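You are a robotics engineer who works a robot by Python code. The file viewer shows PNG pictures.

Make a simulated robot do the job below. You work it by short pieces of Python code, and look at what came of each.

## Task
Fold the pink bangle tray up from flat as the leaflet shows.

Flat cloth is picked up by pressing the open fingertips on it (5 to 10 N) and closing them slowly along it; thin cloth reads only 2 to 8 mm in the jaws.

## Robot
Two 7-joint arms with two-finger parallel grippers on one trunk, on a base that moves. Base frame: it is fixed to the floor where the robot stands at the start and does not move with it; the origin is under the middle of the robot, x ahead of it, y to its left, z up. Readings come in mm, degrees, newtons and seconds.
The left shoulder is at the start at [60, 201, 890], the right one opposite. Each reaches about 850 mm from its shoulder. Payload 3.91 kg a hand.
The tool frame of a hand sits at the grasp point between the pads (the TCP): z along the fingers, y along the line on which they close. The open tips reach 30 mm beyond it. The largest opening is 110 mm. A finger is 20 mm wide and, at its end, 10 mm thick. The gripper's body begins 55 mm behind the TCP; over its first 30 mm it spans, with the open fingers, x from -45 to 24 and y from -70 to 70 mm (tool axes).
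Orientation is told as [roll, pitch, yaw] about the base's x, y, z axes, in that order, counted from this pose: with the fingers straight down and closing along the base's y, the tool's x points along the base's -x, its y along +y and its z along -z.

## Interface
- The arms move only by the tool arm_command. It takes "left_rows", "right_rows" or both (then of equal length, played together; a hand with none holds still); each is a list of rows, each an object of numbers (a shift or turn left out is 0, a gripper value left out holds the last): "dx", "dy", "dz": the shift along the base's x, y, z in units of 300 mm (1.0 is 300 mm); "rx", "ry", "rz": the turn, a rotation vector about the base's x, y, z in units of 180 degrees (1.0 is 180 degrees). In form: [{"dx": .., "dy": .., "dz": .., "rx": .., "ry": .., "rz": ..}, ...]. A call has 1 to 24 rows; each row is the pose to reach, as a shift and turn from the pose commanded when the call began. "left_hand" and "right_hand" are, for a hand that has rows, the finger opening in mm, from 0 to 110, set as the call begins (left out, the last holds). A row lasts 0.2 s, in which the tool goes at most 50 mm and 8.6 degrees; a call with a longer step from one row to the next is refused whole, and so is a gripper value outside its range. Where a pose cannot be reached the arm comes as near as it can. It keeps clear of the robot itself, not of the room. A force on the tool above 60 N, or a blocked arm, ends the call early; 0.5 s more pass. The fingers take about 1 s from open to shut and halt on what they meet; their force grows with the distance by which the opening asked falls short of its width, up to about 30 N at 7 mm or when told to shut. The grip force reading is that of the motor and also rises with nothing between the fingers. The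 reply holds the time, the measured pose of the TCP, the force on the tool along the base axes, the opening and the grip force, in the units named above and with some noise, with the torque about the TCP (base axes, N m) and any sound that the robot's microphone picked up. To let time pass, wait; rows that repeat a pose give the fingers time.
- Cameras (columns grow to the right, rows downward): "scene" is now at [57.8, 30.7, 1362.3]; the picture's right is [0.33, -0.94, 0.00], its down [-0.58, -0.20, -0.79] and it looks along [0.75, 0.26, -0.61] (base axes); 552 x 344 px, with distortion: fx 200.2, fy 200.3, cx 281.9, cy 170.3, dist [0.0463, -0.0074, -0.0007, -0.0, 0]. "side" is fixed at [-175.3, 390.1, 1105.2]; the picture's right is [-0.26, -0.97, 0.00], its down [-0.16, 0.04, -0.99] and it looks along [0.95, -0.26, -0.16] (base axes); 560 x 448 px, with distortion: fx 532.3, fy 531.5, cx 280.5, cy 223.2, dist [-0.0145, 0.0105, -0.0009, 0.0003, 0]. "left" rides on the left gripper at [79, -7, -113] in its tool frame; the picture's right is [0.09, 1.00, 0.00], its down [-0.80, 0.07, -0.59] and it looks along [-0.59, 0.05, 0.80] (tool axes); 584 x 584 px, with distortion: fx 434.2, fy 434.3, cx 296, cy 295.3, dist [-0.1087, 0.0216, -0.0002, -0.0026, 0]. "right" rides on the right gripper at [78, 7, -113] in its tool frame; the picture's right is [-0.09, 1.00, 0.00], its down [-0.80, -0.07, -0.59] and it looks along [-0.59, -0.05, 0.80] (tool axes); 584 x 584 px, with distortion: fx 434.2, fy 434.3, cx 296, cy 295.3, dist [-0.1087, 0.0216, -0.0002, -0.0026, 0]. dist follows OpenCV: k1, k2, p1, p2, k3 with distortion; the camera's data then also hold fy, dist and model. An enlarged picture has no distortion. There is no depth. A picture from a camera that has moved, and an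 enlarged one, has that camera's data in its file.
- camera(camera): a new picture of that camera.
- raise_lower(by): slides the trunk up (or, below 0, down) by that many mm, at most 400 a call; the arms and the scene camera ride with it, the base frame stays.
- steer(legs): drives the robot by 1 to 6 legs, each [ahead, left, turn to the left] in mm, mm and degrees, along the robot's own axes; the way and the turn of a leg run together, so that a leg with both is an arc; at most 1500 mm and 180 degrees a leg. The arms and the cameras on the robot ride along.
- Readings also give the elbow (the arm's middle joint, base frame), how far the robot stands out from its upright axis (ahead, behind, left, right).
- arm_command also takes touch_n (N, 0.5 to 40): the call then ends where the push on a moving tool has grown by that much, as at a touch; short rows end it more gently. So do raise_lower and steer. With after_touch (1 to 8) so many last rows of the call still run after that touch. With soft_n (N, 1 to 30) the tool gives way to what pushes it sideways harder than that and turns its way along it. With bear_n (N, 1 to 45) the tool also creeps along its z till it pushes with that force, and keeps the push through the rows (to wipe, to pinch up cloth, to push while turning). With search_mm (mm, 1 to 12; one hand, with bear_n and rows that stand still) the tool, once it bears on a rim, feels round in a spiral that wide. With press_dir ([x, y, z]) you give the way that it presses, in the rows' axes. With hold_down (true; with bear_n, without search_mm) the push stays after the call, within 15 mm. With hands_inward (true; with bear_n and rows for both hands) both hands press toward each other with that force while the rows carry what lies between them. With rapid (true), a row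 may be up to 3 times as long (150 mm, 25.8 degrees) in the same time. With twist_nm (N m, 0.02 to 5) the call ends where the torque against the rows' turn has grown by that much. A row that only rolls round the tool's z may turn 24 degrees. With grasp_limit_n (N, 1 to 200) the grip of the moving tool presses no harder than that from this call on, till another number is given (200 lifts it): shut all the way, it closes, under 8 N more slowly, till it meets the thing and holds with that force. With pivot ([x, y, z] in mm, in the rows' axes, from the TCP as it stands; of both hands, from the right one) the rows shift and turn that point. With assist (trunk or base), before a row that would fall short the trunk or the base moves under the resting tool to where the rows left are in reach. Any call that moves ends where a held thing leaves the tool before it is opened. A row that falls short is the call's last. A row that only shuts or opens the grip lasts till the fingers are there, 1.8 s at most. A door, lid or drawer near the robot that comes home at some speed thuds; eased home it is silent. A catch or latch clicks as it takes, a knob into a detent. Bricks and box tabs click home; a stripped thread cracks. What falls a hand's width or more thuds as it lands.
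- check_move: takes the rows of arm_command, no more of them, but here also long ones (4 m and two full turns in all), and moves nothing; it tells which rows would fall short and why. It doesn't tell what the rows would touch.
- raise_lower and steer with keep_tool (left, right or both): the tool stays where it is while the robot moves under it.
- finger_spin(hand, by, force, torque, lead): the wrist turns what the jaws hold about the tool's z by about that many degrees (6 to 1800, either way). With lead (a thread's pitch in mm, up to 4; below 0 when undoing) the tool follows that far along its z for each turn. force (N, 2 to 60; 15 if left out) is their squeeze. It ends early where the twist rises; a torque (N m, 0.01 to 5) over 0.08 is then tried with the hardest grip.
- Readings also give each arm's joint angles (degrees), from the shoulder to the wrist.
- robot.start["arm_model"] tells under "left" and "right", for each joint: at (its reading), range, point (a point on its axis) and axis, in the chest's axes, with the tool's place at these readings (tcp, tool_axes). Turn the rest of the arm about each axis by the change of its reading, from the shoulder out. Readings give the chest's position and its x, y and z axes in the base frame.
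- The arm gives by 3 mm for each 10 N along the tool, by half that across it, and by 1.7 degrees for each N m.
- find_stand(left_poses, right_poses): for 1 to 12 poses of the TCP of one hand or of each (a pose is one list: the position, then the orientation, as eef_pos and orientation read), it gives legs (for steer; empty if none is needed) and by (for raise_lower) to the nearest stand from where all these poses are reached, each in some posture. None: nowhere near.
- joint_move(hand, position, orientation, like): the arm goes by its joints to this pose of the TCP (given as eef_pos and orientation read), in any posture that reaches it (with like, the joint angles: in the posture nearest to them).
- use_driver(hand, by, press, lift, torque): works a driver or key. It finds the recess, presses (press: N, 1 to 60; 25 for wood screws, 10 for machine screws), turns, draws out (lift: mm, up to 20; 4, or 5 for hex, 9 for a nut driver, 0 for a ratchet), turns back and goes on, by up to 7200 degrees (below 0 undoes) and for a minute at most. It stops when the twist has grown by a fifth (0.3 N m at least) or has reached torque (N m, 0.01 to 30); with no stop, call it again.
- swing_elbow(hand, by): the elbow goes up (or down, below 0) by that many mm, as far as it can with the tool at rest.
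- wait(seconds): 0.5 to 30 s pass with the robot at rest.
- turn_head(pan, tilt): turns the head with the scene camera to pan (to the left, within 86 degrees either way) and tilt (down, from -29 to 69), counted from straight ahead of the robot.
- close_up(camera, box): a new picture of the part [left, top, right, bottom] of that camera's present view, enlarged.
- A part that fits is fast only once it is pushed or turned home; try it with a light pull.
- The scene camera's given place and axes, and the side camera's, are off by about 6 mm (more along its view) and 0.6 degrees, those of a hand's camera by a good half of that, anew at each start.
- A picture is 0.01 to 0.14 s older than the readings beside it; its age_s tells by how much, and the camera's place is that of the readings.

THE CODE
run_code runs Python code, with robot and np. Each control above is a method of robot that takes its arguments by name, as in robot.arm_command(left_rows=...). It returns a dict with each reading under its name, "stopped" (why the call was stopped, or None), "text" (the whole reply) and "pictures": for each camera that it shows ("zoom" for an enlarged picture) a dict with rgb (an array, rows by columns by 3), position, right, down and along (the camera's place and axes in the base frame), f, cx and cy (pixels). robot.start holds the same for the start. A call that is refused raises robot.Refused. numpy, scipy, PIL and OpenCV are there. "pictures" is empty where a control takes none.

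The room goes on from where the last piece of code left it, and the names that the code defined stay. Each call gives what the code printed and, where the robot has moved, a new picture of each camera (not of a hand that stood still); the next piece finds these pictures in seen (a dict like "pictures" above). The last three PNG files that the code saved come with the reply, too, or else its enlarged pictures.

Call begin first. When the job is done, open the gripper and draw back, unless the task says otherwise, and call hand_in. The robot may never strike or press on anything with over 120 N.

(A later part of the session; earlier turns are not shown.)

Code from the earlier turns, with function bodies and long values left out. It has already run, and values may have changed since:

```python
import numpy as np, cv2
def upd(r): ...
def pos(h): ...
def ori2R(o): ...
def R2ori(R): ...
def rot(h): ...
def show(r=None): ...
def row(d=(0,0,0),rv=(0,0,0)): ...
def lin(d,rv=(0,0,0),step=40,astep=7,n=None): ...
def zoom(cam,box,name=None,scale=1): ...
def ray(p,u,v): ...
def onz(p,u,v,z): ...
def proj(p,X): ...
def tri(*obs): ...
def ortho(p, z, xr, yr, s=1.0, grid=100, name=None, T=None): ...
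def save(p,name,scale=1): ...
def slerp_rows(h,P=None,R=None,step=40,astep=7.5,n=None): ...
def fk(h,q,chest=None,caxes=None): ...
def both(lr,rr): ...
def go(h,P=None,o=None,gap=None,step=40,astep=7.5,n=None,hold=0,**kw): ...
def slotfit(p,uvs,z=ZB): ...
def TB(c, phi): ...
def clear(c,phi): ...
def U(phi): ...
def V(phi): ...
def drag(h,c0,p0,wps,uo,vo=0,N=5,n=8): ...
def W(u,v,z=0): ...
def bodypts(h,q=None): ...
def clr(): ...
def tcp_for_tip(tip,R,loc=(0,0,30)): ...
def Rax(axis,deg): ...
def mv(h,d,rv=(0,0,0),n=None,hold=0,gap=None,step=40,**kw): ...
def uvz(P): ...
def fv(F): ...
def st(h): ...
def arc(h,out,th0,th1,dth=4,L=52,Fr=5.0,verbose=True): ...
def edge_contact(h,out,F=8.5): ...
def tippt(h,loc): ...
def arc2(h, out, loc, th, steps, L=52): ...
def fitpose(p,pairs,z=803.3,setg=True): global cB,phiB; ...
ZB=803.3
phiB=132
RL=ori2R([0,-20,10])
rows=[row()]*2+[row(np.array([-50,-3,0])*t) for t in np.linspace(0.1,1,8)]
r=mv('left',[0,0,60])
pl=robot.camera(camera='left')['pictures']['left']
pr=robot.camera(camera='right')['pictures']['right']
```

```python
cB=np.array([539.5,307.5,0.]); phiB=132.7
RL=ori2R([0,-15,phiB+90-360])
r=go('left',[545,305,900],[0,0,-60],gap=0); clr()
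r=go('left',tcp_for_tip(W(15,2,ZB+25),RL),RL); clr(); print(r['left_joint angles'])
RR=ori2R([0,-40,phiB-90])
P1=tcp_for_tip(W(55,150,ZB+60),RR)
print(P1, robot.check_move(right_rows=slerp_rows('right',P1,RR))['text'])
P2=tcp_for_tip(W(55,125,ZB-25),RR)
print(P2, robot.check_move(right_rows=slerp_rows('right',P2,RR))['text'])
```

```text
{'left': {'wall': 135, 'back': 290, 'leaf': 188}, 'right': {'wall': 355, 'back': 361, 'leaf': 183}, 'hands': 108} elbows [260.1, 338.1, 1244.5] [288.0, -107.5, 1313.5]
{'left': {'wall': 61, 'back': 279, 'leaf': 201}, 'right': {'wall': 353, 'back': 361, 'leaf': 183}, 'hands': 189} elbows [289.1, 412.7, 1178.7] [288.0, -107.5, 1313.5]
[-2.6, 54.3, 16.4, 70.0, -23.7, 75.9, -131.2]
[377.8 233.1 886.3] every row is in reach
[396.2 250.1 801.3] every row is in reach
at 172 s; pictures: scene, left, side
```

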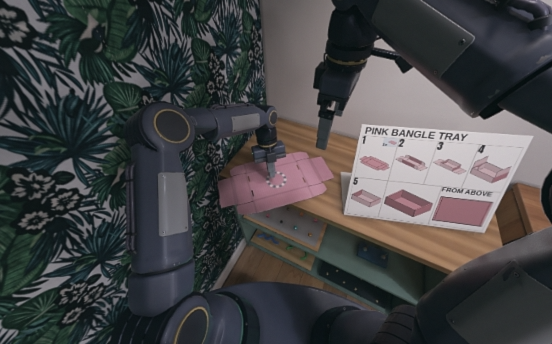

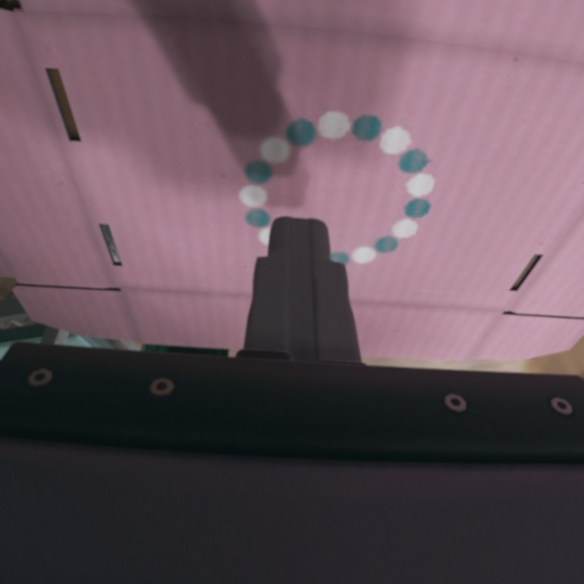

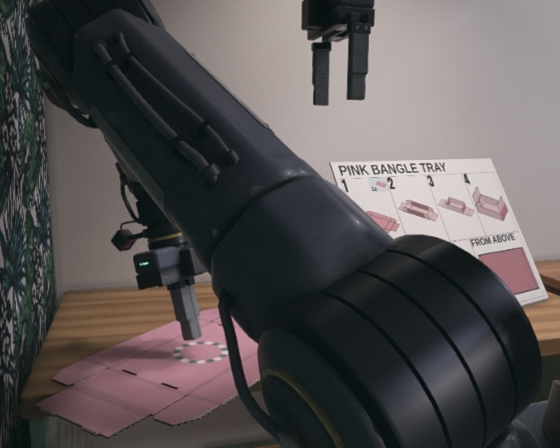

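```python
r=mv('left',[0,0,-16])
r=upd(robot.arm_command(left_rows=[row()]*8,bear_n=28,press_dir=[0,0,-1],hold_down=True)); st('left')
r=go('right',[400,190,1050],[0,-20,60],gap=0); clr()
r=go('right',P1,RR); clr(); print(r['right_joint angles'])
r=go('right',tcp_for_tip(W(55,140,ZB-28),RR),RR); clr(); st('right')
r=go('right',tcp_for_tip(W(55,112,ZB-28),RR),RR); clr(); st('right')
save(zoom('scene',[220,140,340,230]),'a.png',2)
```

```text
left uvz [ 14.9  -5.4 834. ] F(uvz) [ 4.6  4.4 27.6] ori [0.3, -15.1, -137.5] gap 0.3
{'left': {'wall': 60, 'back': 281, 'leaf': 204}, 'right': {'wall': 308, 'back': 448, 'leaf': 177}, 'hands': 109} elbows [297.2, 413.1, 1170.5] [256.6, -152.0, 1321.0]
{'left': {'wall': 59, 'back': 280, 'leaf': 205}, 'right': {'wall': 267, 'back': 504, 'leaf': 178}, 'hands': 109} elbows [297.2, 413.1, 1170.5] [123.4, 31.0, 1290.0]
[-92.4, 48.0, -50.5, 129.4, -38.8, -5.2, 69.3]
{'left': {'wall': 59, 'back': 280, 'leaf': 204}, 'right': {'wall': 259, 'back': 499, 'leaf': 158}, 'hands': 80} elbows [297.2, 413.1, 1170.5] [132.7, 126.2, 1223.0]
right uvz [ 56.7 159.7 797.8] F(uvz) [ 0.6  0.7 -0.2] ori [-0.1, -40.0, 43.0] gap 0.0
{'left': {'wall': 59, 'back': 280, 'leaf': 205}, 'right': {'wall': 242, 'back': 477, 'leaf': 156}, 'hands': 81} elbows [297.2, 413.1, 1170.5] [154.6, 130.2, 1220.6]
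right uvz [ 54.4 131.8 798.3] F(uvz) [ 0.3 -0.1 -0.5] ori [-0.2, -40.1, 43.1] gap 0.0
at 180 s; pictures: scene, right, left, side, a.png
```

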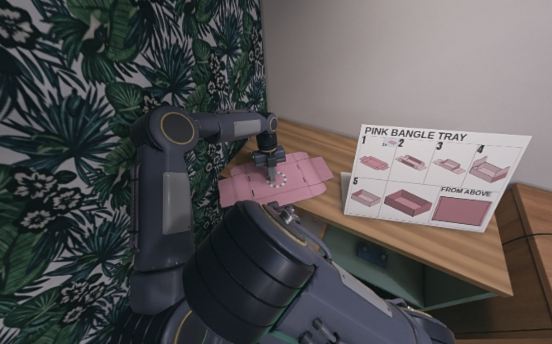

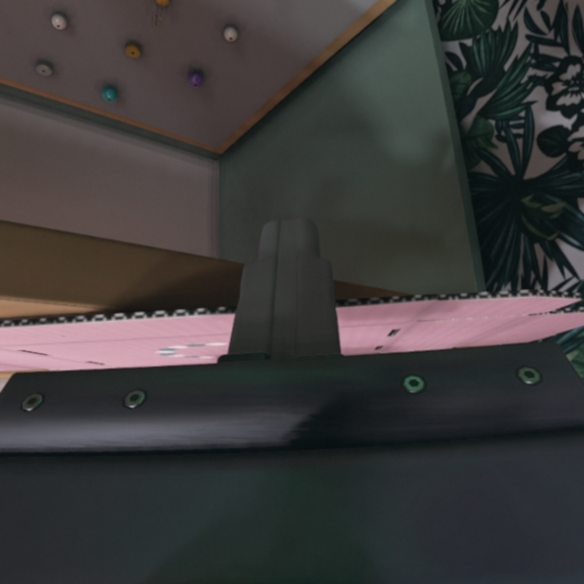

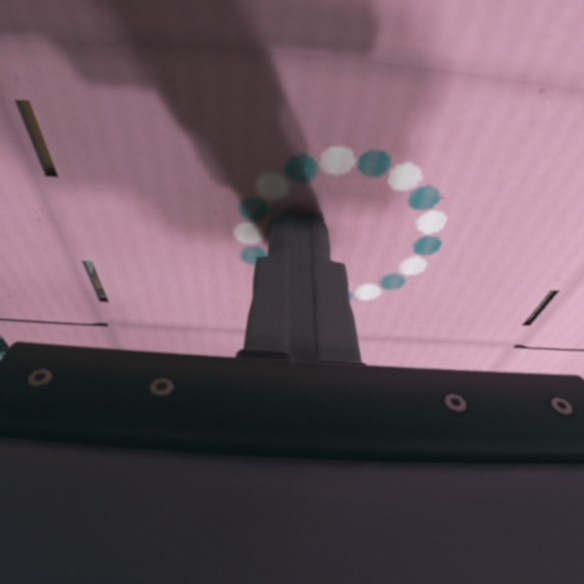

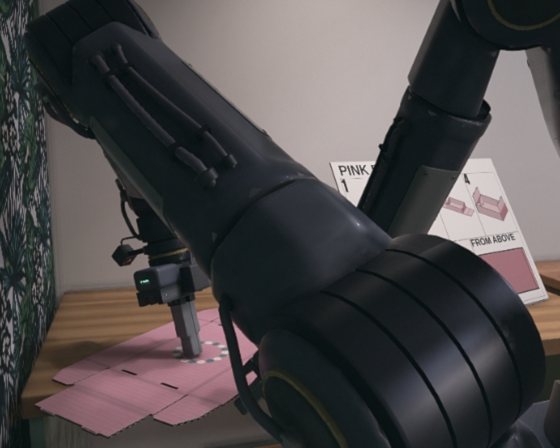

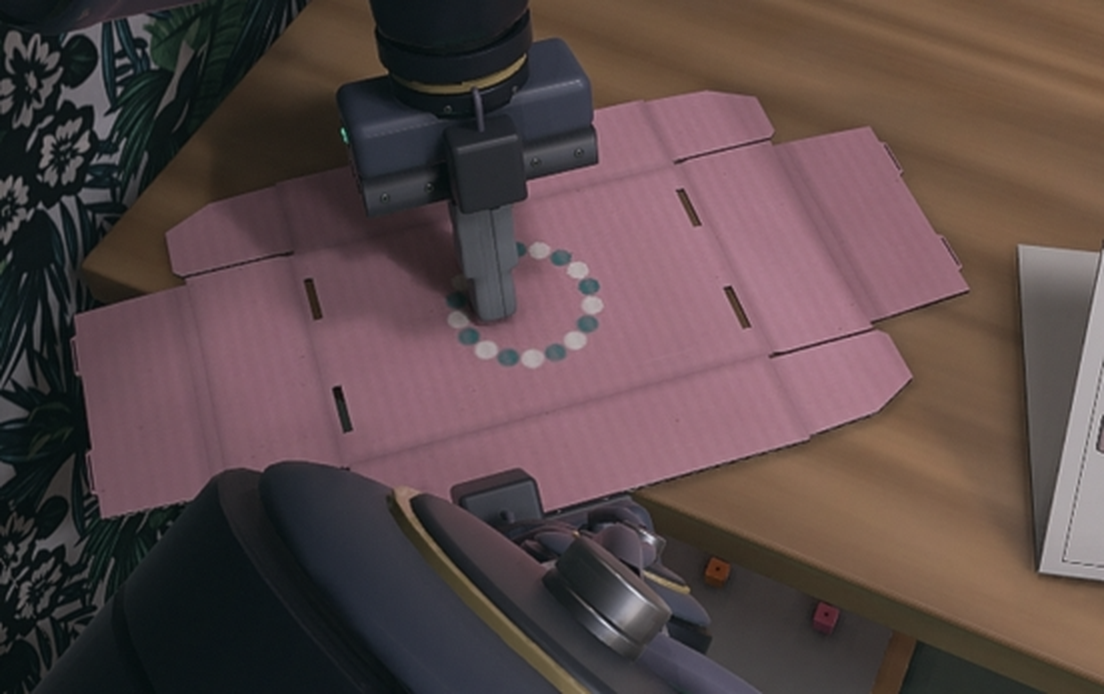

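```python
def corner_at(th,v0=66.5,Lf=53.5,lean=40,s0=24.5,rad=42,zh=802):
    a=np.radians(th); e=np.array([np.cos(a),np.sin(a)]); n=np.array([np.sin(a),-np.cos(a)]); H=np.array([v0,zh])
    t1=90-lean
    if th<=t1:
        s=s0+(Lf-rad-s0)*th/t1
        return H+Lf*e+1.4*n-s*np.array([np.sin(np.radians(lean)),np.cos(np.radians(lean))])
    return H+rad*e+1.4*n
def fold_push(h,u,ths,R,loc=(-10,0,30),sgn=1,Fmax=28,**kw):
    for th in ths:
        c=corner_at(th,**kw); T=tcp_for_tip(W(u,sgn*c[0],c[1]),R,loc)
        r=go(h,T,R,step=5,hold=2)
        F=fv(r[h+'_ft_force']); a=np.radians(th); Fv=F[1]*sgn
        print('th',th,'corner',uvz(tippt(h,loc)),'F',F,'Ft %.1f Fr %.1f'%(Fv*np.sin(a)-F[2]*np.cos(a),Fv*np.cos(a)+F[2]*np.sin(a)))
        if np.linalg.norm(F)>Fmax or r['stopped']: break
fold_push('right',55,[5,10,15,20,25,30,37,44,50,60],RR)
st('left'); clr()
save(zoom('scene',[220,140,340,230]),'a.png',2)
```

```text
th 5 corner [ 54.6 104.8 788.1] F [-0.9  0.7 -2.5] Ft 2.6 Fr 0.5
th 10 corner [ 56.5 104.9 791.9] F [-0.8  1.7 -3.1] Ft 3.4 Fr 1.2
th 15 corner [ 55.  106.7 799.1] F [ 1.1  0.8 -3.1] Ft 3.2 Fr -0.1
th 20 corner [ 54.8 106.  803.7] F [ 0.4  3.3 -3.3] Ft 4.2 Fr 1.9
th 25 corner [ 55.3 103.  808.5] F [ 1.1  3.6 -3.9] Ft 5.0 Fr 1.6
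th 30 corner [ 53.8 103.5 813.7] F [-0.6  1.5 -5.3] Ft 5.4 Fr -1.3
th 37 corner [ 55.3  98.  822.4] F [-0.6  1.2 -4.5] Ft 4.3 Fr -1.7
th 44 corner [ 55.2  98.7 829.3] F [ 0.3  2.5 -4.6] Ft 5.0 Fr -1.4
th 50 corner [ 54.6  95.2 831.4] F [ 0.4  2.8 -5.5] Ft 5.7 Fr -2.4
th 60 corner [ 55.2  89.  841.3] F [ 0.2  4.9 -2.5] Ft 5.5 Fr 0.3
left uvz [ 14.7  -5.9 834. ] F(uvz) [ 2.4  1.1 27.6] ori [0.5, -14.8, -137.5] gap 0.3
{'left': {'wall': 59, 'back': 280, 'leaf': 205}, 'right': {'wall': 232, 'back': 467, 'leaf': 167}, 'hands': 100} elbows [297.2, 413.1, 1170.5] [165.8, 77.2, 1269.8]
at 190 s; pictures: scene, right, side, a.png
```

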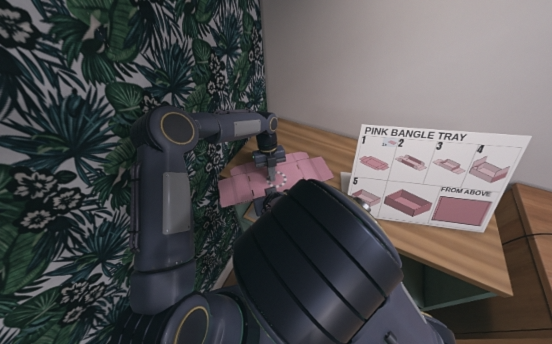

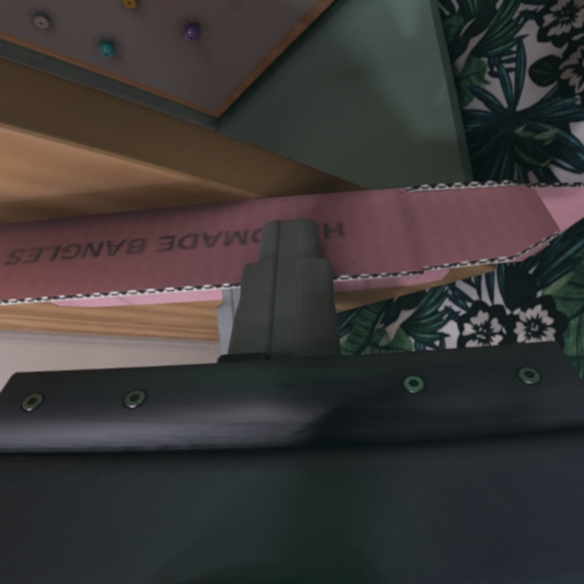

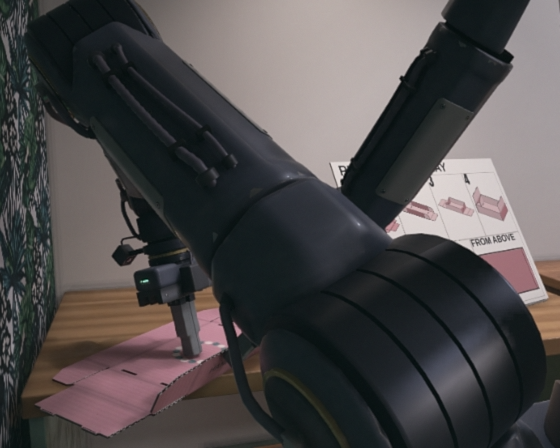

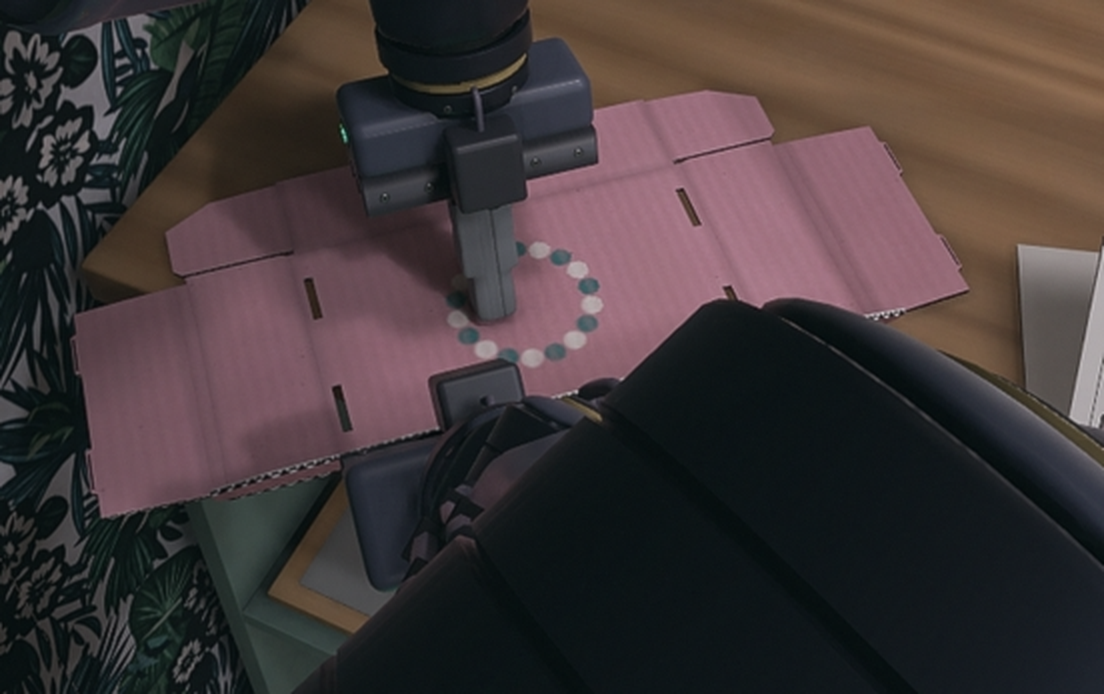

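```python
fold_push('right',55,[70,80,90,98,106],RR); clr()
pa=robot.camera(camera='right')['pictures']['right']
fold_push('right',55,[101,96,91,86,81,72],RR)
st('left'); clr()
save(zoom('side',[30,290,290,448]),'a.png',2)
```

```text
th 70 corner [ 55.3  82.4 841.6] F [-0.2  4.5 -2.6] Ft 5.1 Fr -0.9
th 80 corner [ 55.9  76.  842.3] F [-0.3  5.3 -0.8] Ft 5.4 Fr 0.1
th 90 corner [ 53.9  68.  845.2] F [0.6 6.  0.5] Ft 6.0 Fr 0.5
th 98 corner [ 55.2  61.3 843.3] F [-3.1  4.1  0. ] Ft 4.1 Fr -0.6
th 106 corner [ 54.9  56.  842. ] F [-1.9  4.4 -0.6] Ft 4.0 Fr -1.8
{'left': {'wall': 59, 'back': 280, 'leaf': 205}, 'right': {'wall': 208, 'back': 442, 'leaf': 171}, 'hands': 72} elbows [297.2, 413.1, 1170.5] [192.4, 86.2, 1263.7]
th 101 corner [ 55.5  58.8 843.5] F [-2.1  2.7  0.4] Ft 2.8 Fr -0.1
th 96 corner [ 55.5  63.5 844.3] F [0.4 3.1 0.6] Ft 3.1 Fr 0.3
th 91 corner [ 54.6  67.2 843. ] F [0.1 1.9 0.5] Ft 1.9 Fr 0.5
th 86 corner [ 55.9  70.8 843.5] F [-0.7  0.7 -0.4] Ft 0.7 Fr -0.4
th 81 corner [ 55.7  75.5 844.2] F [-0.   1.  -0.6] Ft 1.1 Fr -0.4
th 72 corner [ 53.4  79.7 840.2] F [-0.8 -0.7 -0.9] Ft -0.4 Fr -1.1
left uvz [ 15.2  -7.7 834.1] F(uvz) [ 3.1  1.6 27.7] ori [0.6, -14.8, -137.5] gap 0.3
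{'left': {'wall': 59, 'back': 279, 'leaf': 204}, 'right': {'wall': 226, 'back': 458, 'leaf': 166}, 'hands': 95} elbows [297.2, 413.1, 1170.5] [183.0, 82.1, 1268.6]
at 199 s; pictures: scene, right, side, a.png
```

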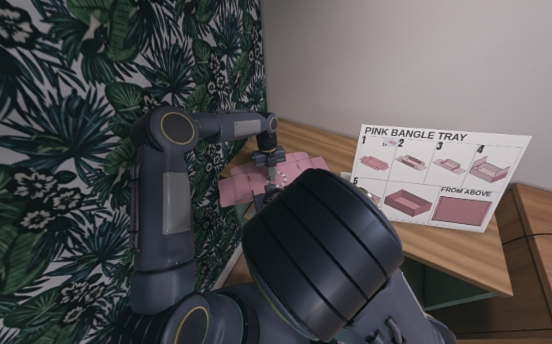

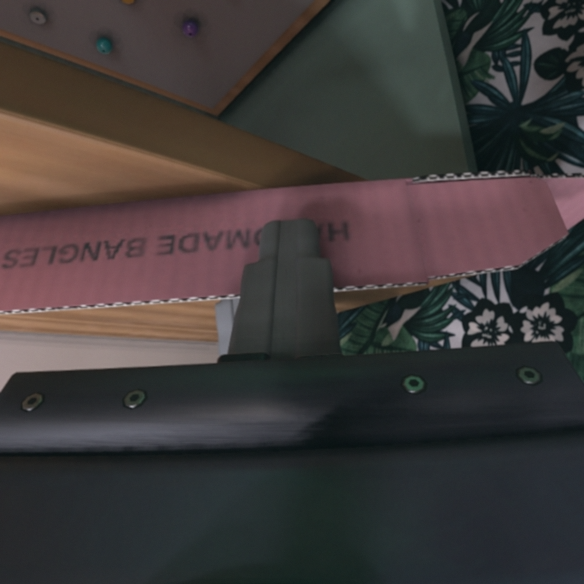

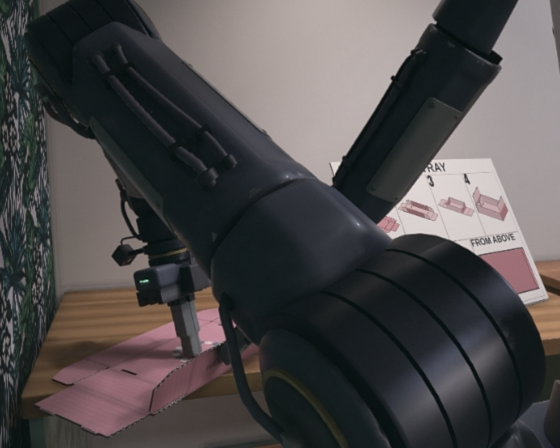

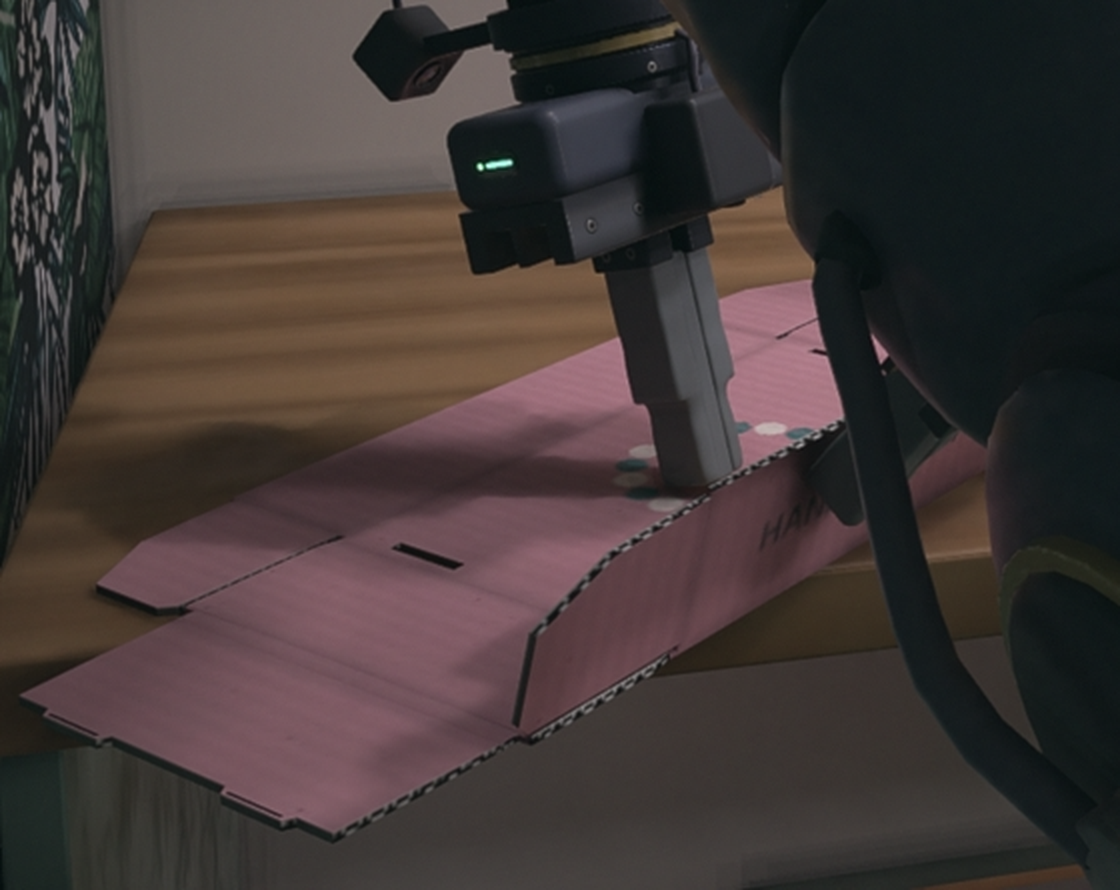

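```python
def model(ang=None,z0=802.0):
    # returns dict name -> polygon (world). ang keys: W+ W- ; E++ (u sign, v sign) ; D+ D- end wall; S+ S- spine; I+ I- inner
    a=dict(ang or {}); g=lambda k: np.radians(a.get(k,0)); out={}
    toW=lambda P: np.array([W(p[0],p[1],z0+p[2]) for p in P])
    out['base']=toW([(109,66.5,0),(-109,66.5,0),(-109,-66.5,0),(109,-66.5,0)])
    for sv,cv in ((1,'+'),(-1,'-')):
        t=g('W'+cv); e=np.array([0,sv*np.cos(t),np.sin(t)]); n=np.array([0,-sv*np.sin(t),np.cos(t)]); H=np.array([0,sv*66.5,0]); X=np.array([1.,0,0])
        out['W'+cv]=toW([H+106*X,H+106*X+53.5*e,H-106*X+53.5*e,H-106*X])
        for su,cu in ((1,'+'),(-1,'-')):
            b=g('E'+cu+cv); d=su*X*np.cos(b)+n*np.sin(b); O=H+su*106*X
            out['E'+cu+cv]=toW([O+d*p+e*q for p,q in ((0,3.5),(0,52),(38,49.5),(62.5,35.5),(62.5,7),(59,3.5))])
    for su,cu in ((1,'+'),(-1,'-')):
        Y=np.array([0,1.,0]); O=np.array([su*109.,0,0]); t=0
        for nm,L,w0,w1 in (('D',54,68,68),('S',8,64,64),('I',49.5,64,62)):
            t+=g(nm+cu); e=np.array([su*np.cos(t),0,np.sin(t)])
            out[nm+cu]=toW([O+w0*Y,O+L*e+w1*Y,O+L*e-w1*Y,O-w0*Y]); O=O+L*e
        for s in (1,-1):
            out['T%s%d'%(cu,s)]=toW([O+s*23*Y,O+s*23*Y+3.5*e,O+s*47*Y+3.5*e,O+s*47*Y])
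            out['slot%s%d'%(cu,s)]=toW([(su*100.2,s*21,1.3),(su*104.6,s*21,1.3),(su*104.6,s*49,1.3),(su*100.2,s*49,1.3)])
    return out
def overlay(p,ang,name='a.png',scale=2,only=None):
    im=cv2.resize(np.ascontiguousarray(p['rgb']),None,fx=scale,fy=scale,interpolation=cv2.INTER_CUBIC)
    for k,P in model(ang).items():
        if only and not any(k.startswith(o) for o in only): continue
        Pd=np.vstack([np.linspace(P[i],P[(i+1)%len(P)],8) for i in range(len(P))])
        if (((Pd-np.array(p['position']))@np.array(p['along']))<20).any(): continue
        uv=(proj(p,Pd)+0.5)*scale-0.5
        cv2.polylines(im,[np.round(uv*16).astype(np.int32)],True,(0,255,0),1,cv2.LINE_AA,4)
    if name: save(im,name)
    return im
fold_push('right',55,[85,100,110,117],RR); clr()
fold_push('right',55,[105,95,90,85,76],RR)
pz=zoom('side',[30,290,290,448]); overlay(pz,{'W+':90})
pr=robot.camera(camera='right')['pictures']['right']; overlay(pr,{'W+':90},'b.png',1.6,only=['W+','E++','E-+'])
```

```text
th 85 corner [ 53.4  72.8 844.1] F [-0.1  1.6 -0.4] Ft 1.7 Fr -0.3
th 100 corner [ 55.7  60.9 844.3] F [-3.   3.1  0.8] Ft 3.2 Fr 0.2
th 110 corner [ 55.2  53.6 843. ] F [-1.6  2.8  1.5] Ft 3.2 Fr 0.4
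th 117 corner [ 56.9  48.6 840. ] F [-1.1  3.1  4.3] Ft 4.7 Fr 2.4
{'left': {'wall': 59, 'back': 279, 'leaf': 205}, 'right': {'wall': 202, 'back': 438, 'leaf': 174}, 'hands': 65} elbows [297.2, 413.1, 1170.5] [202.0, 88.9, 1261.1]
th 105 corner [ 55.   56.4 841.9] F [1.7 2.1 1.5] Ft 2.4 Fr 0.9
th 95 corner [ 53.2  63.8 842.8] F [ 0.9  1.3 -1. ] Ft 1.2 Fr -1.1
th 90 corner [ 54.7  68.2 844.7] F [-0.7  0.6  0.9] Ft 0.6 Fr 0.9
th 85 corner [ 55.   71.  844.7] F [-0.3  1.1 -0.4] Ft 1.1 Fr -0.3
th 76 corner [ 56.2  79.  841.6] F [-0.1 -0.   0.9] Ft -0.2 Fr 0.9
at 207 s; pictures: scene, right, side, a.png, b.png
```

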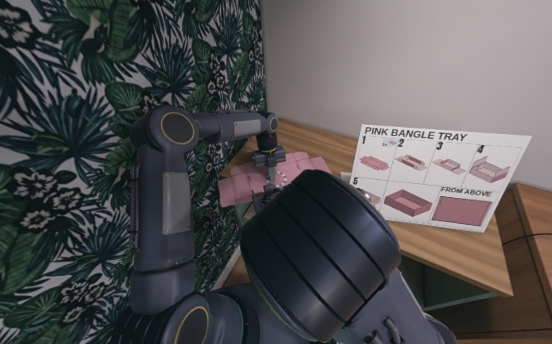

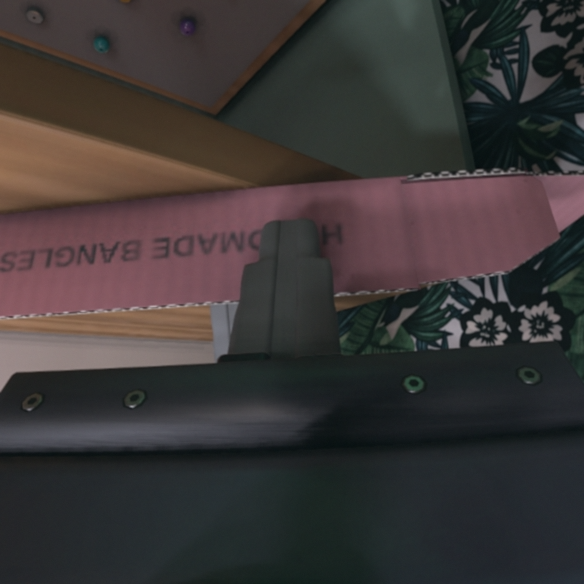

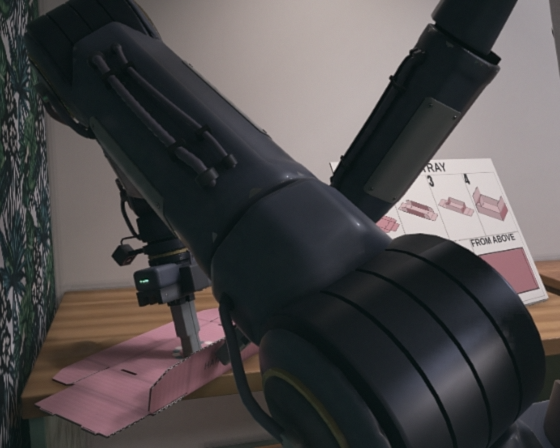

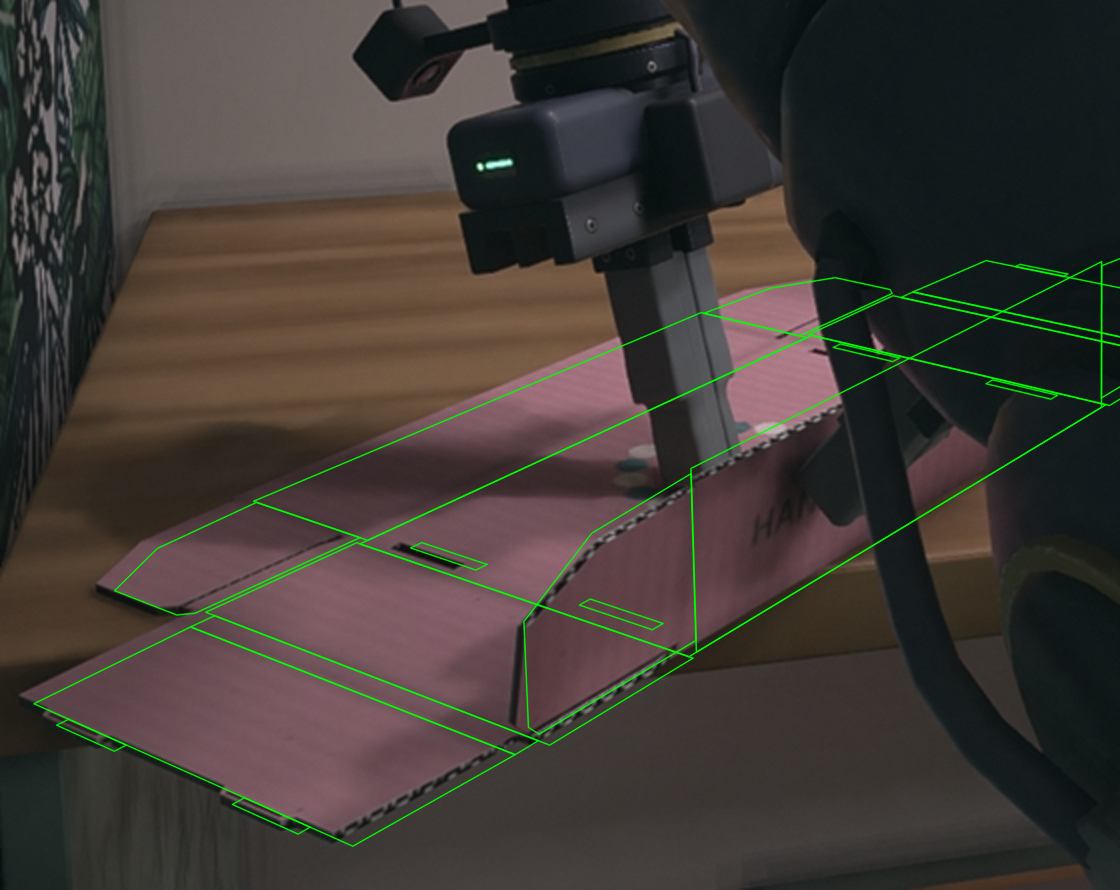

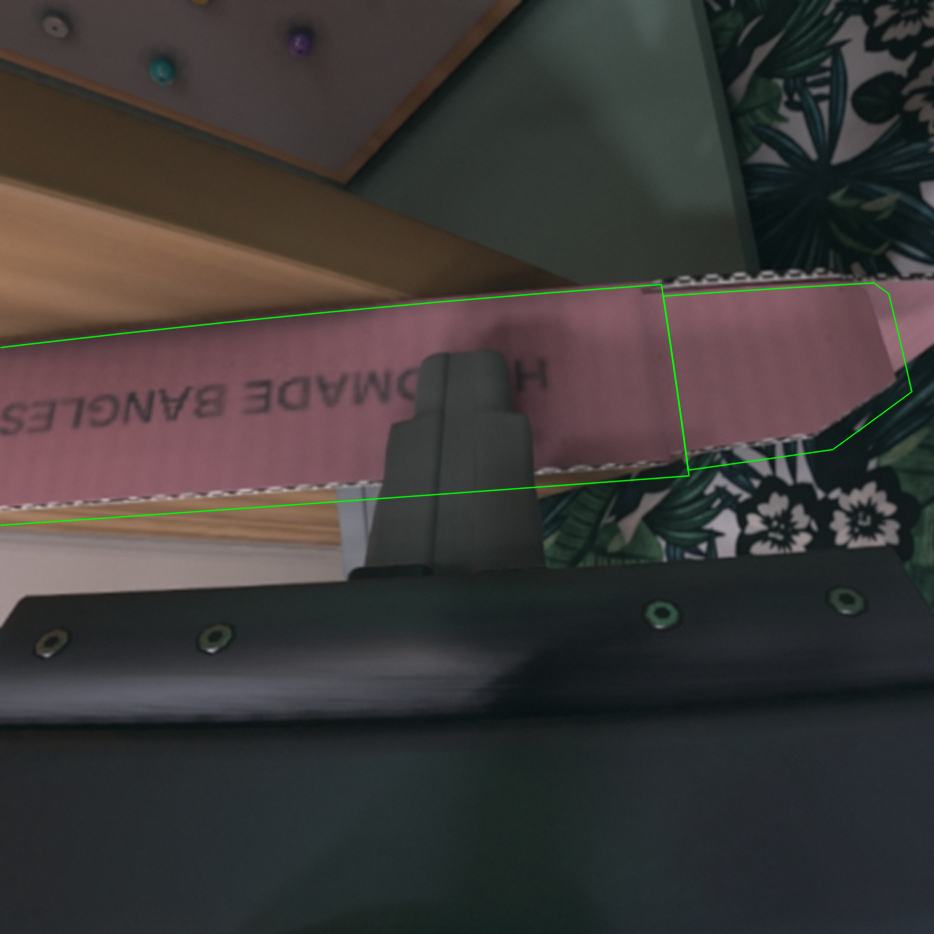

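```python
fold_push('right',55,[95,110,120,130],RR); clr()
pz=zoom('side',[100,310,250,430]); i1=overlay(pz,{'W+':130},None,1.3,only=['W+','E++','D+'])
r=upd(robot.wait(seconds=2)); st('right')
fold_push('right',55,[115,100,95,90,85,76],RR)
pz=zoom('side',[100,310,250,430]); i2=overlay(pz,{'W+':90},None,1.3,only=['W+','E++','D+'])
save(np.hstack([i1,i2]),'a.png')
```

```text
th 95 corner [ 53.4  63.8 843.9] F [-1.4  2.3  1. ] Ft 2.4 Fr 0.8
th 110 corner [ 56.1  52.5 841.7] F [-1.5  2.9  0.8] Ft 3.0 Fr -0.2
th 120 corner [ 55.6  48.7 839.6] F [1.  3.9 1.4] Ft 4.0 Fr -0.7
th 130 corner [ 54.9  41.6 834.9] F [3.  5.9 1.5] Ft 5.5 Fr -2.7
{'left': {'wall': 59, 'back': 279, 'leaf': 205}, 'right': {'wall': 198, 'back': 431, 'leaf': 174}, 'hands': 56} elbows [297.2, 413.1, 1170.5] [208.9, 96.9, 1256.3]
right uvz [ 54.7  68.2 851.4] F(uvz) [2.  5.7 1.1] ori [-0.2, -39.8, 43.1] gap 0.0
th 115 corner [ 56.1  47.8 840. ] F [1.2 2.8 0.2] Ft 2.6 Fr -1.0
th 100 corner [ 54.4  59.8 844.2] F [ 0.4 -0.5  1.3] Ft -0.2 Fr 1.4
th 95 corner [ 54.6  65.9 843.9] F [ 0.4  0.7 -0.4] Ft 0.7 Fr -0.5
th 90 corner [ 54.3  66.6 844.7] F [-0.3 -0.   0. ] Ft -0.0 Fr -0.0
th 85 corner [ 56.3  70.2 842.4] F [-0.1 -0.   0.5] Ft -0.0 Fr 0.5
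th 76 corner [ 54.2  80.4 842.5] F [-0.5 -0.2  0.4] Ft -0.3 Fr 0.3
at 219 s; pictures: scene, side, a.png
```

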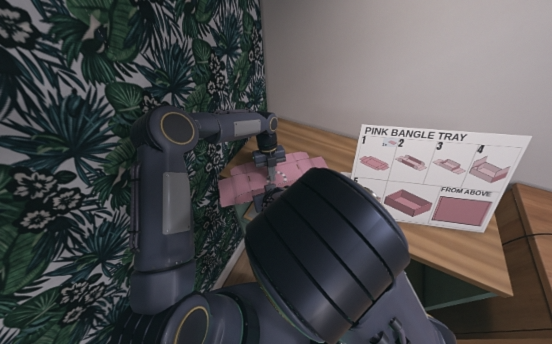

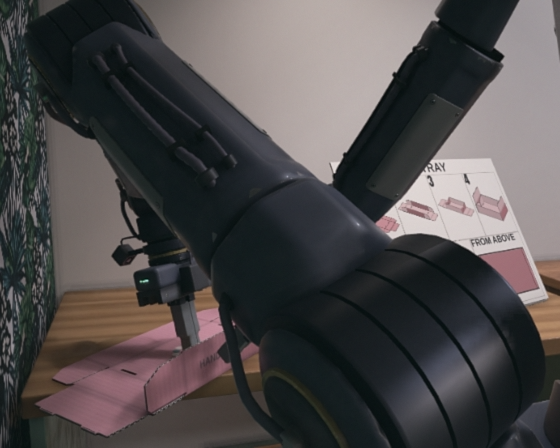

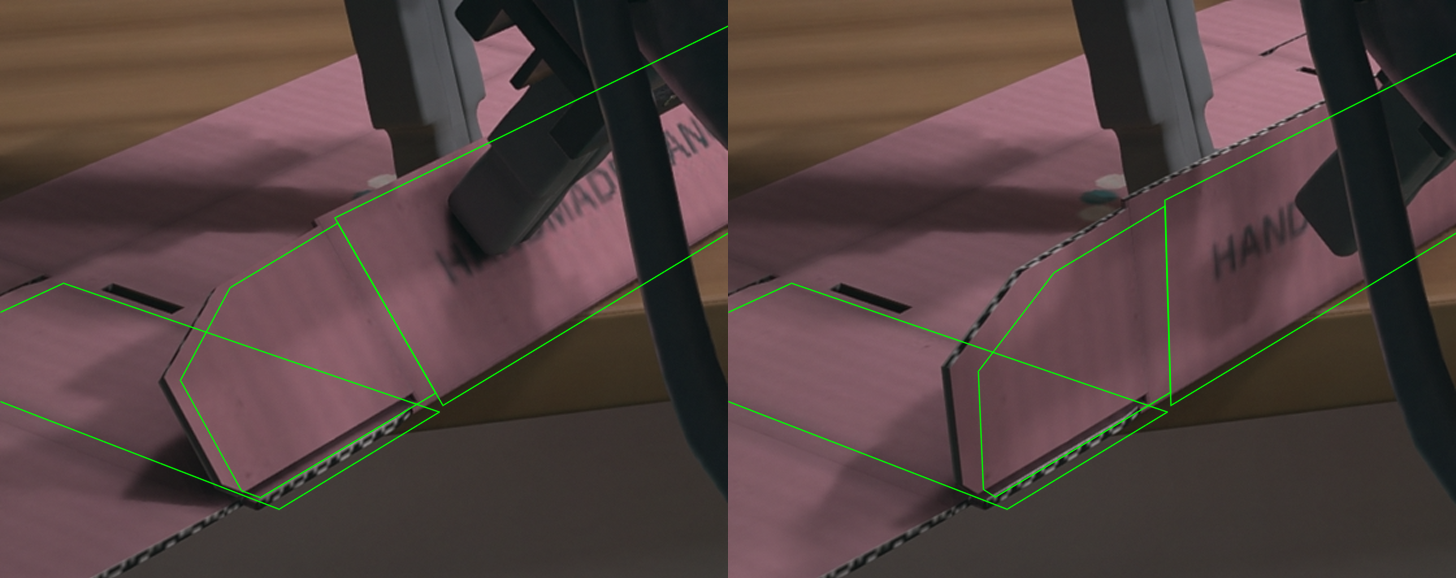

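```python
r=go('right',pos('right')+V(phiB)*30+[0,0,60],RR)
r=go('right',[400,60,1050],[0,-15,43]); clr()
r=mv('left',[0,0,90]); 
r=go('left',W(0,62,930),[0,0,phiB-180],gap=50); clr()
pl=robot.camera(camera='left')['pictures']['left']; overlay(pl,{'W+':93},'a.png',1.8)
```

```text
{'left': {'wall': 60, 'back': 279, 'leaf': 204}, 'right': {'wall': 417, 'back': 457, 'leaf': 179}, 'hands': 212} elbows [297.2, 413.1, 1170.5] [234.6, -259.8, 1293.5]
{'left': {'wall': 144, 'back': 345, 'leaf': 168}, 'right': {'wall': 416, 'back': 455, 'leaf': 178}, 'hands': 113} elbows [221.7, 326.2, 1274.4] [231.7, -256.1, 1293.6]
at 225 s; pictures: scene, right, left, side, a.png
```

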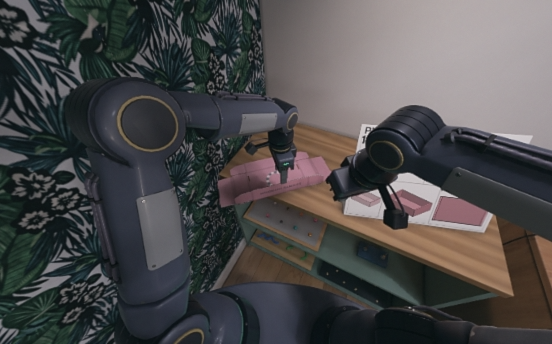

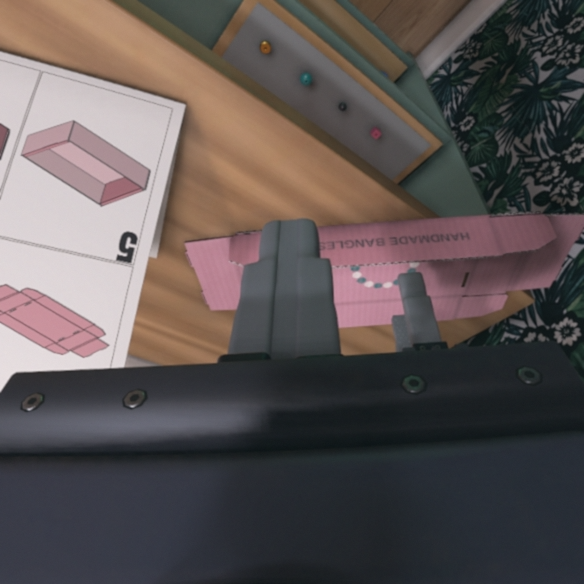

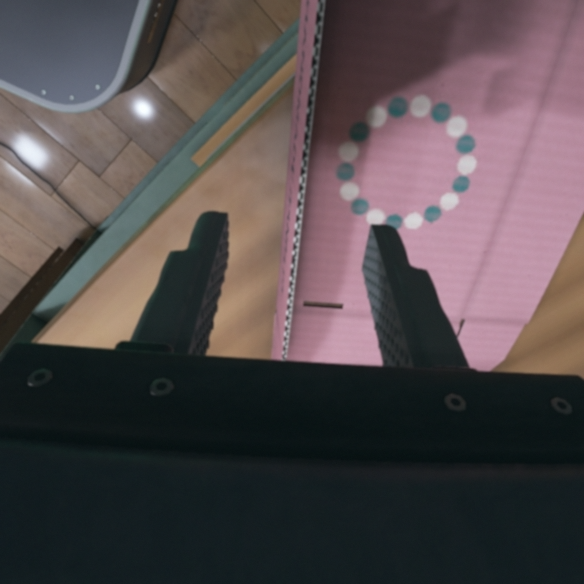

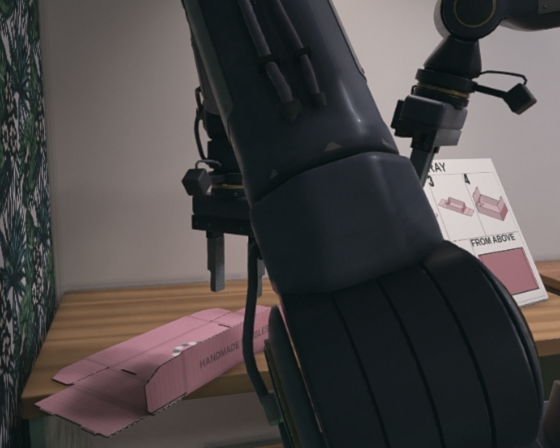

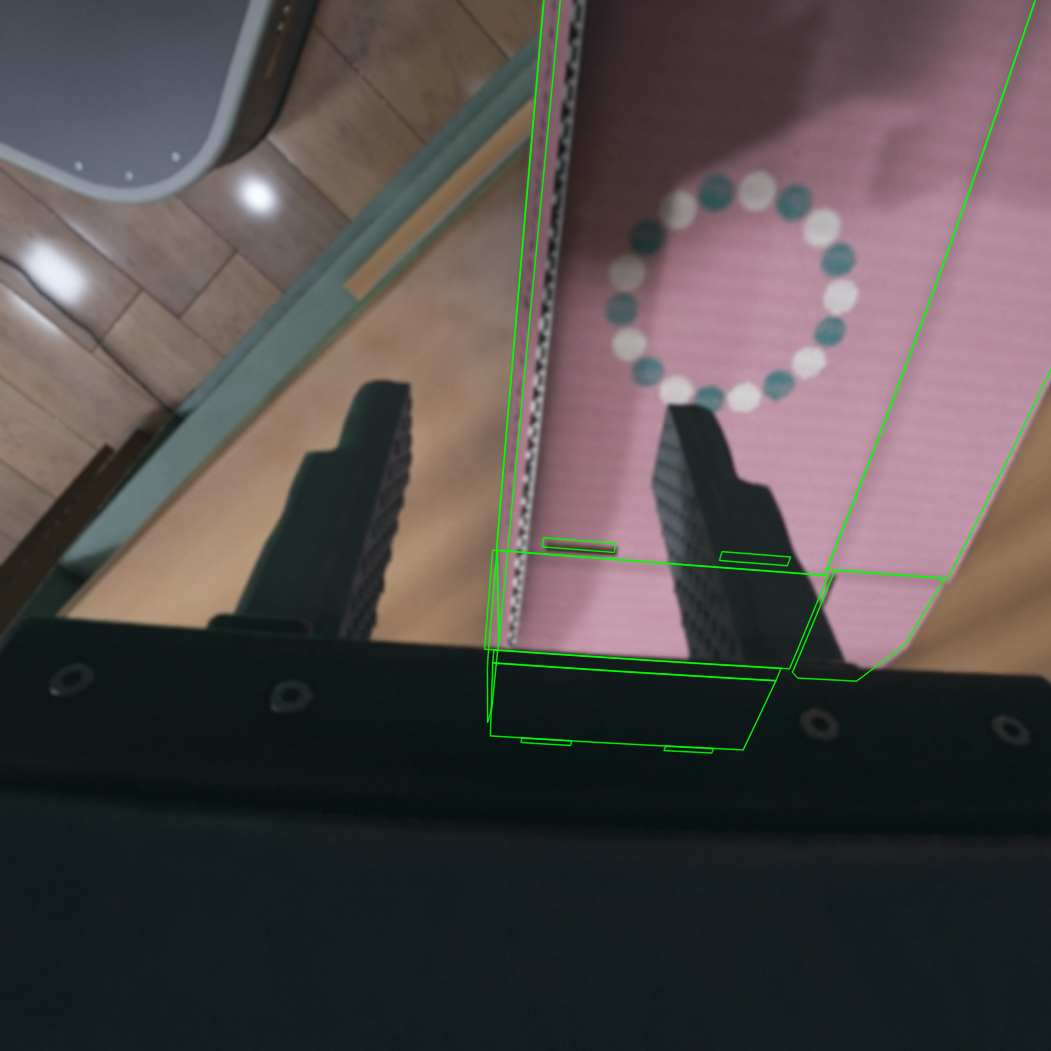

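```python
r=go('left',W(0,63,848),[0,0,phiB-180],step=20); st('left')
r=mv('left',[0,0,0],gap=0,hold=5,grasp_limit_n=20); st('left'); print(r['left_gripper_force'])
r=mv('left',[0,-20,25],n=5,hold=3); st('left'); print(r['left_ft_torque'])
cB=cB+[0,-20,0]
save(zoom('side',[10,250,330,448]),'a.png',2)
```

```text
left uvz [ -2.3  62.4 851.1] F(uvz) [-0.5 -0.2 -0.8] ori [-0.1, -0.2, -47.6] gap 50.3
left uvz [ -1.9  62.5 851.6] F(uvz) [ 0.1 -0.4  1.1] ori [-0.3, 0.0, -47.6] gap 2.3
18.6
left uvz [-16.9  75.7 875.4] F(uvz) [-0.1  0.4 -0.4] ori [-0.3, 0.0, -47.6] gap 2.3
[-0.01, 0.02, -0.02]
at 233 s; pictures: scene, left, side, a.png
```

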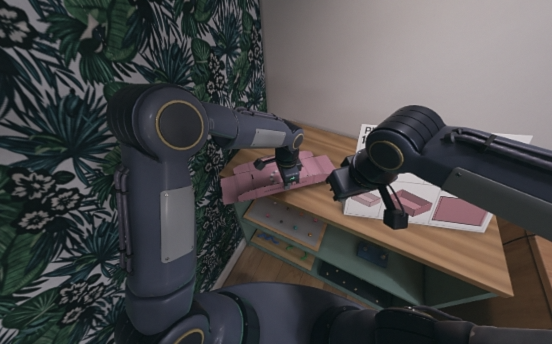

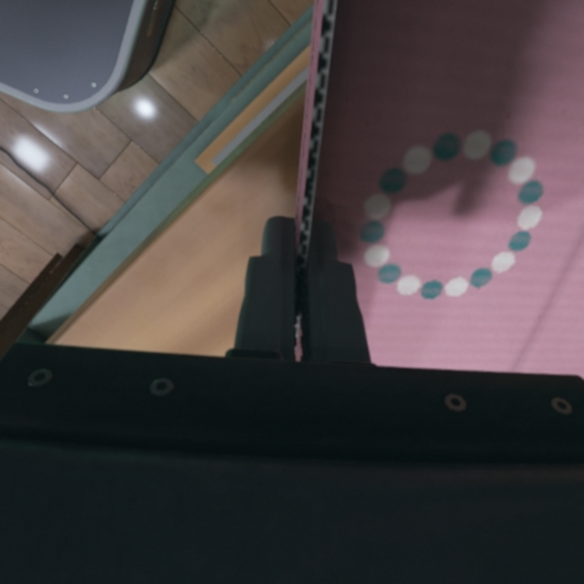

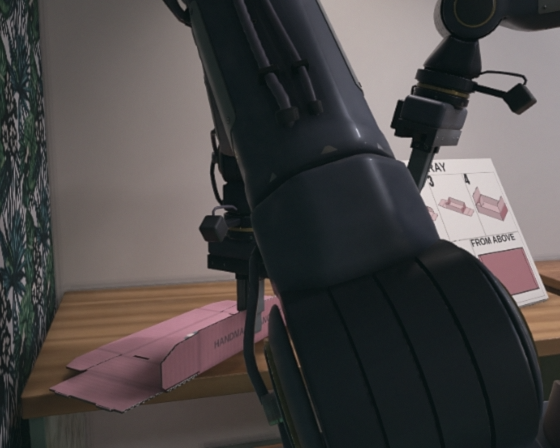

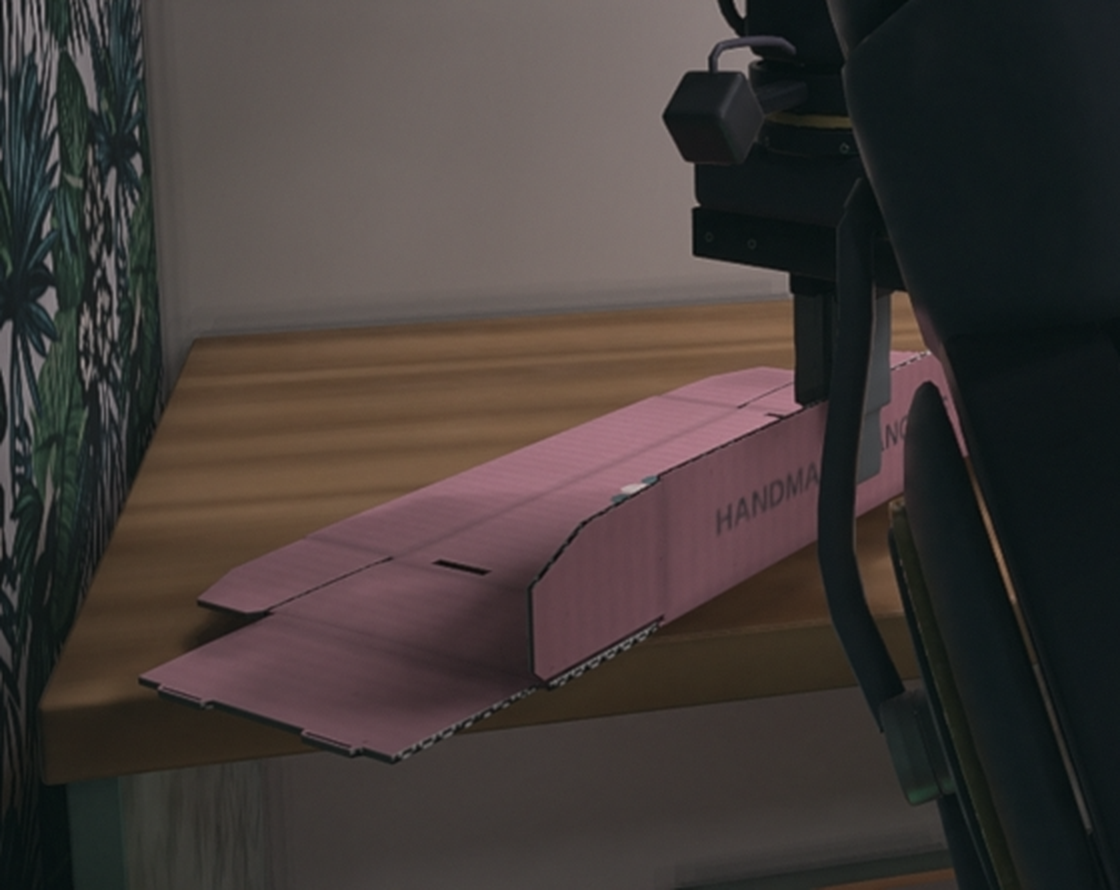

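```python
r=go('right',[370,-10,1080],[0,-15,43])
r=mv('left',[0,0,15],n=3)
def turn_about(h,c,deg,shift=(0,0,0),astep=5):
    global cB,phiB
    n=int(np.ceil(abs(deg)/astep)); pv=pos(h)-np.array([c[0],c[1],pos(h)[2]])
    rows=[row(Rax([0,0,1],deg*t)@pv-pv+np.array(shift)*t,[0,0,deg*t]) for t in np.linspace(1/n,1,n)]
    r=upd(robot.arm_command(**{h+'_rows':rows}))
    if r['stopped']: print('STOP',r['stopped'])
    cB=np.array([c[0]+shift[0],c[1]+shift[1],0]); phiB=(phiB+deg)%360
    return r
r=turn_about('left',cB,55); clr()
r=turn_about('left',cB,55); clr(); show(); print(r['left_joint angles'])
save(zoom('scene',[200,120,380,240]),'a.png',2)
```

```text
{'left': {'wall': 207, 'back': 318, 'leaf': 80}, 'right': {'wall': 487, 'back': 489, 'leaf': 239}, 'hands': 147} elbows [274.5, 267.1, 1242.1] [243.1, -344.2, 1231.6]
{'left': {'wall': 215, 'back': 238, 'leaf': 100}, 'right': {'wall': 487, 'back': 489, 'leaf': 239}, 'hands': 125} elbows [303.1, 246.4, 1210.4] [243.1, -344.2, 1231.6]
left [597.0, 258.8, 888.2] [0.0, -0.5, 62.5] F [0.0, 0.9, -1.2] T [-0.04, -0.03, 0.03] gap 2.3 gf 18.8
right [368.0, -9.5, 1082.0] [0.3, -14.9, 43.5] F [0.4, 0.2, -0.6] T [0.01, -0.05, -0.02] gap 0.0 gf 23.6
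stopped: None t 240.9
[-36.7, 59.6, -27.8, 63.1, 4.9, 67.6, 60.5]
at 241 s; pictures: scene, right, left, side, a.png
```

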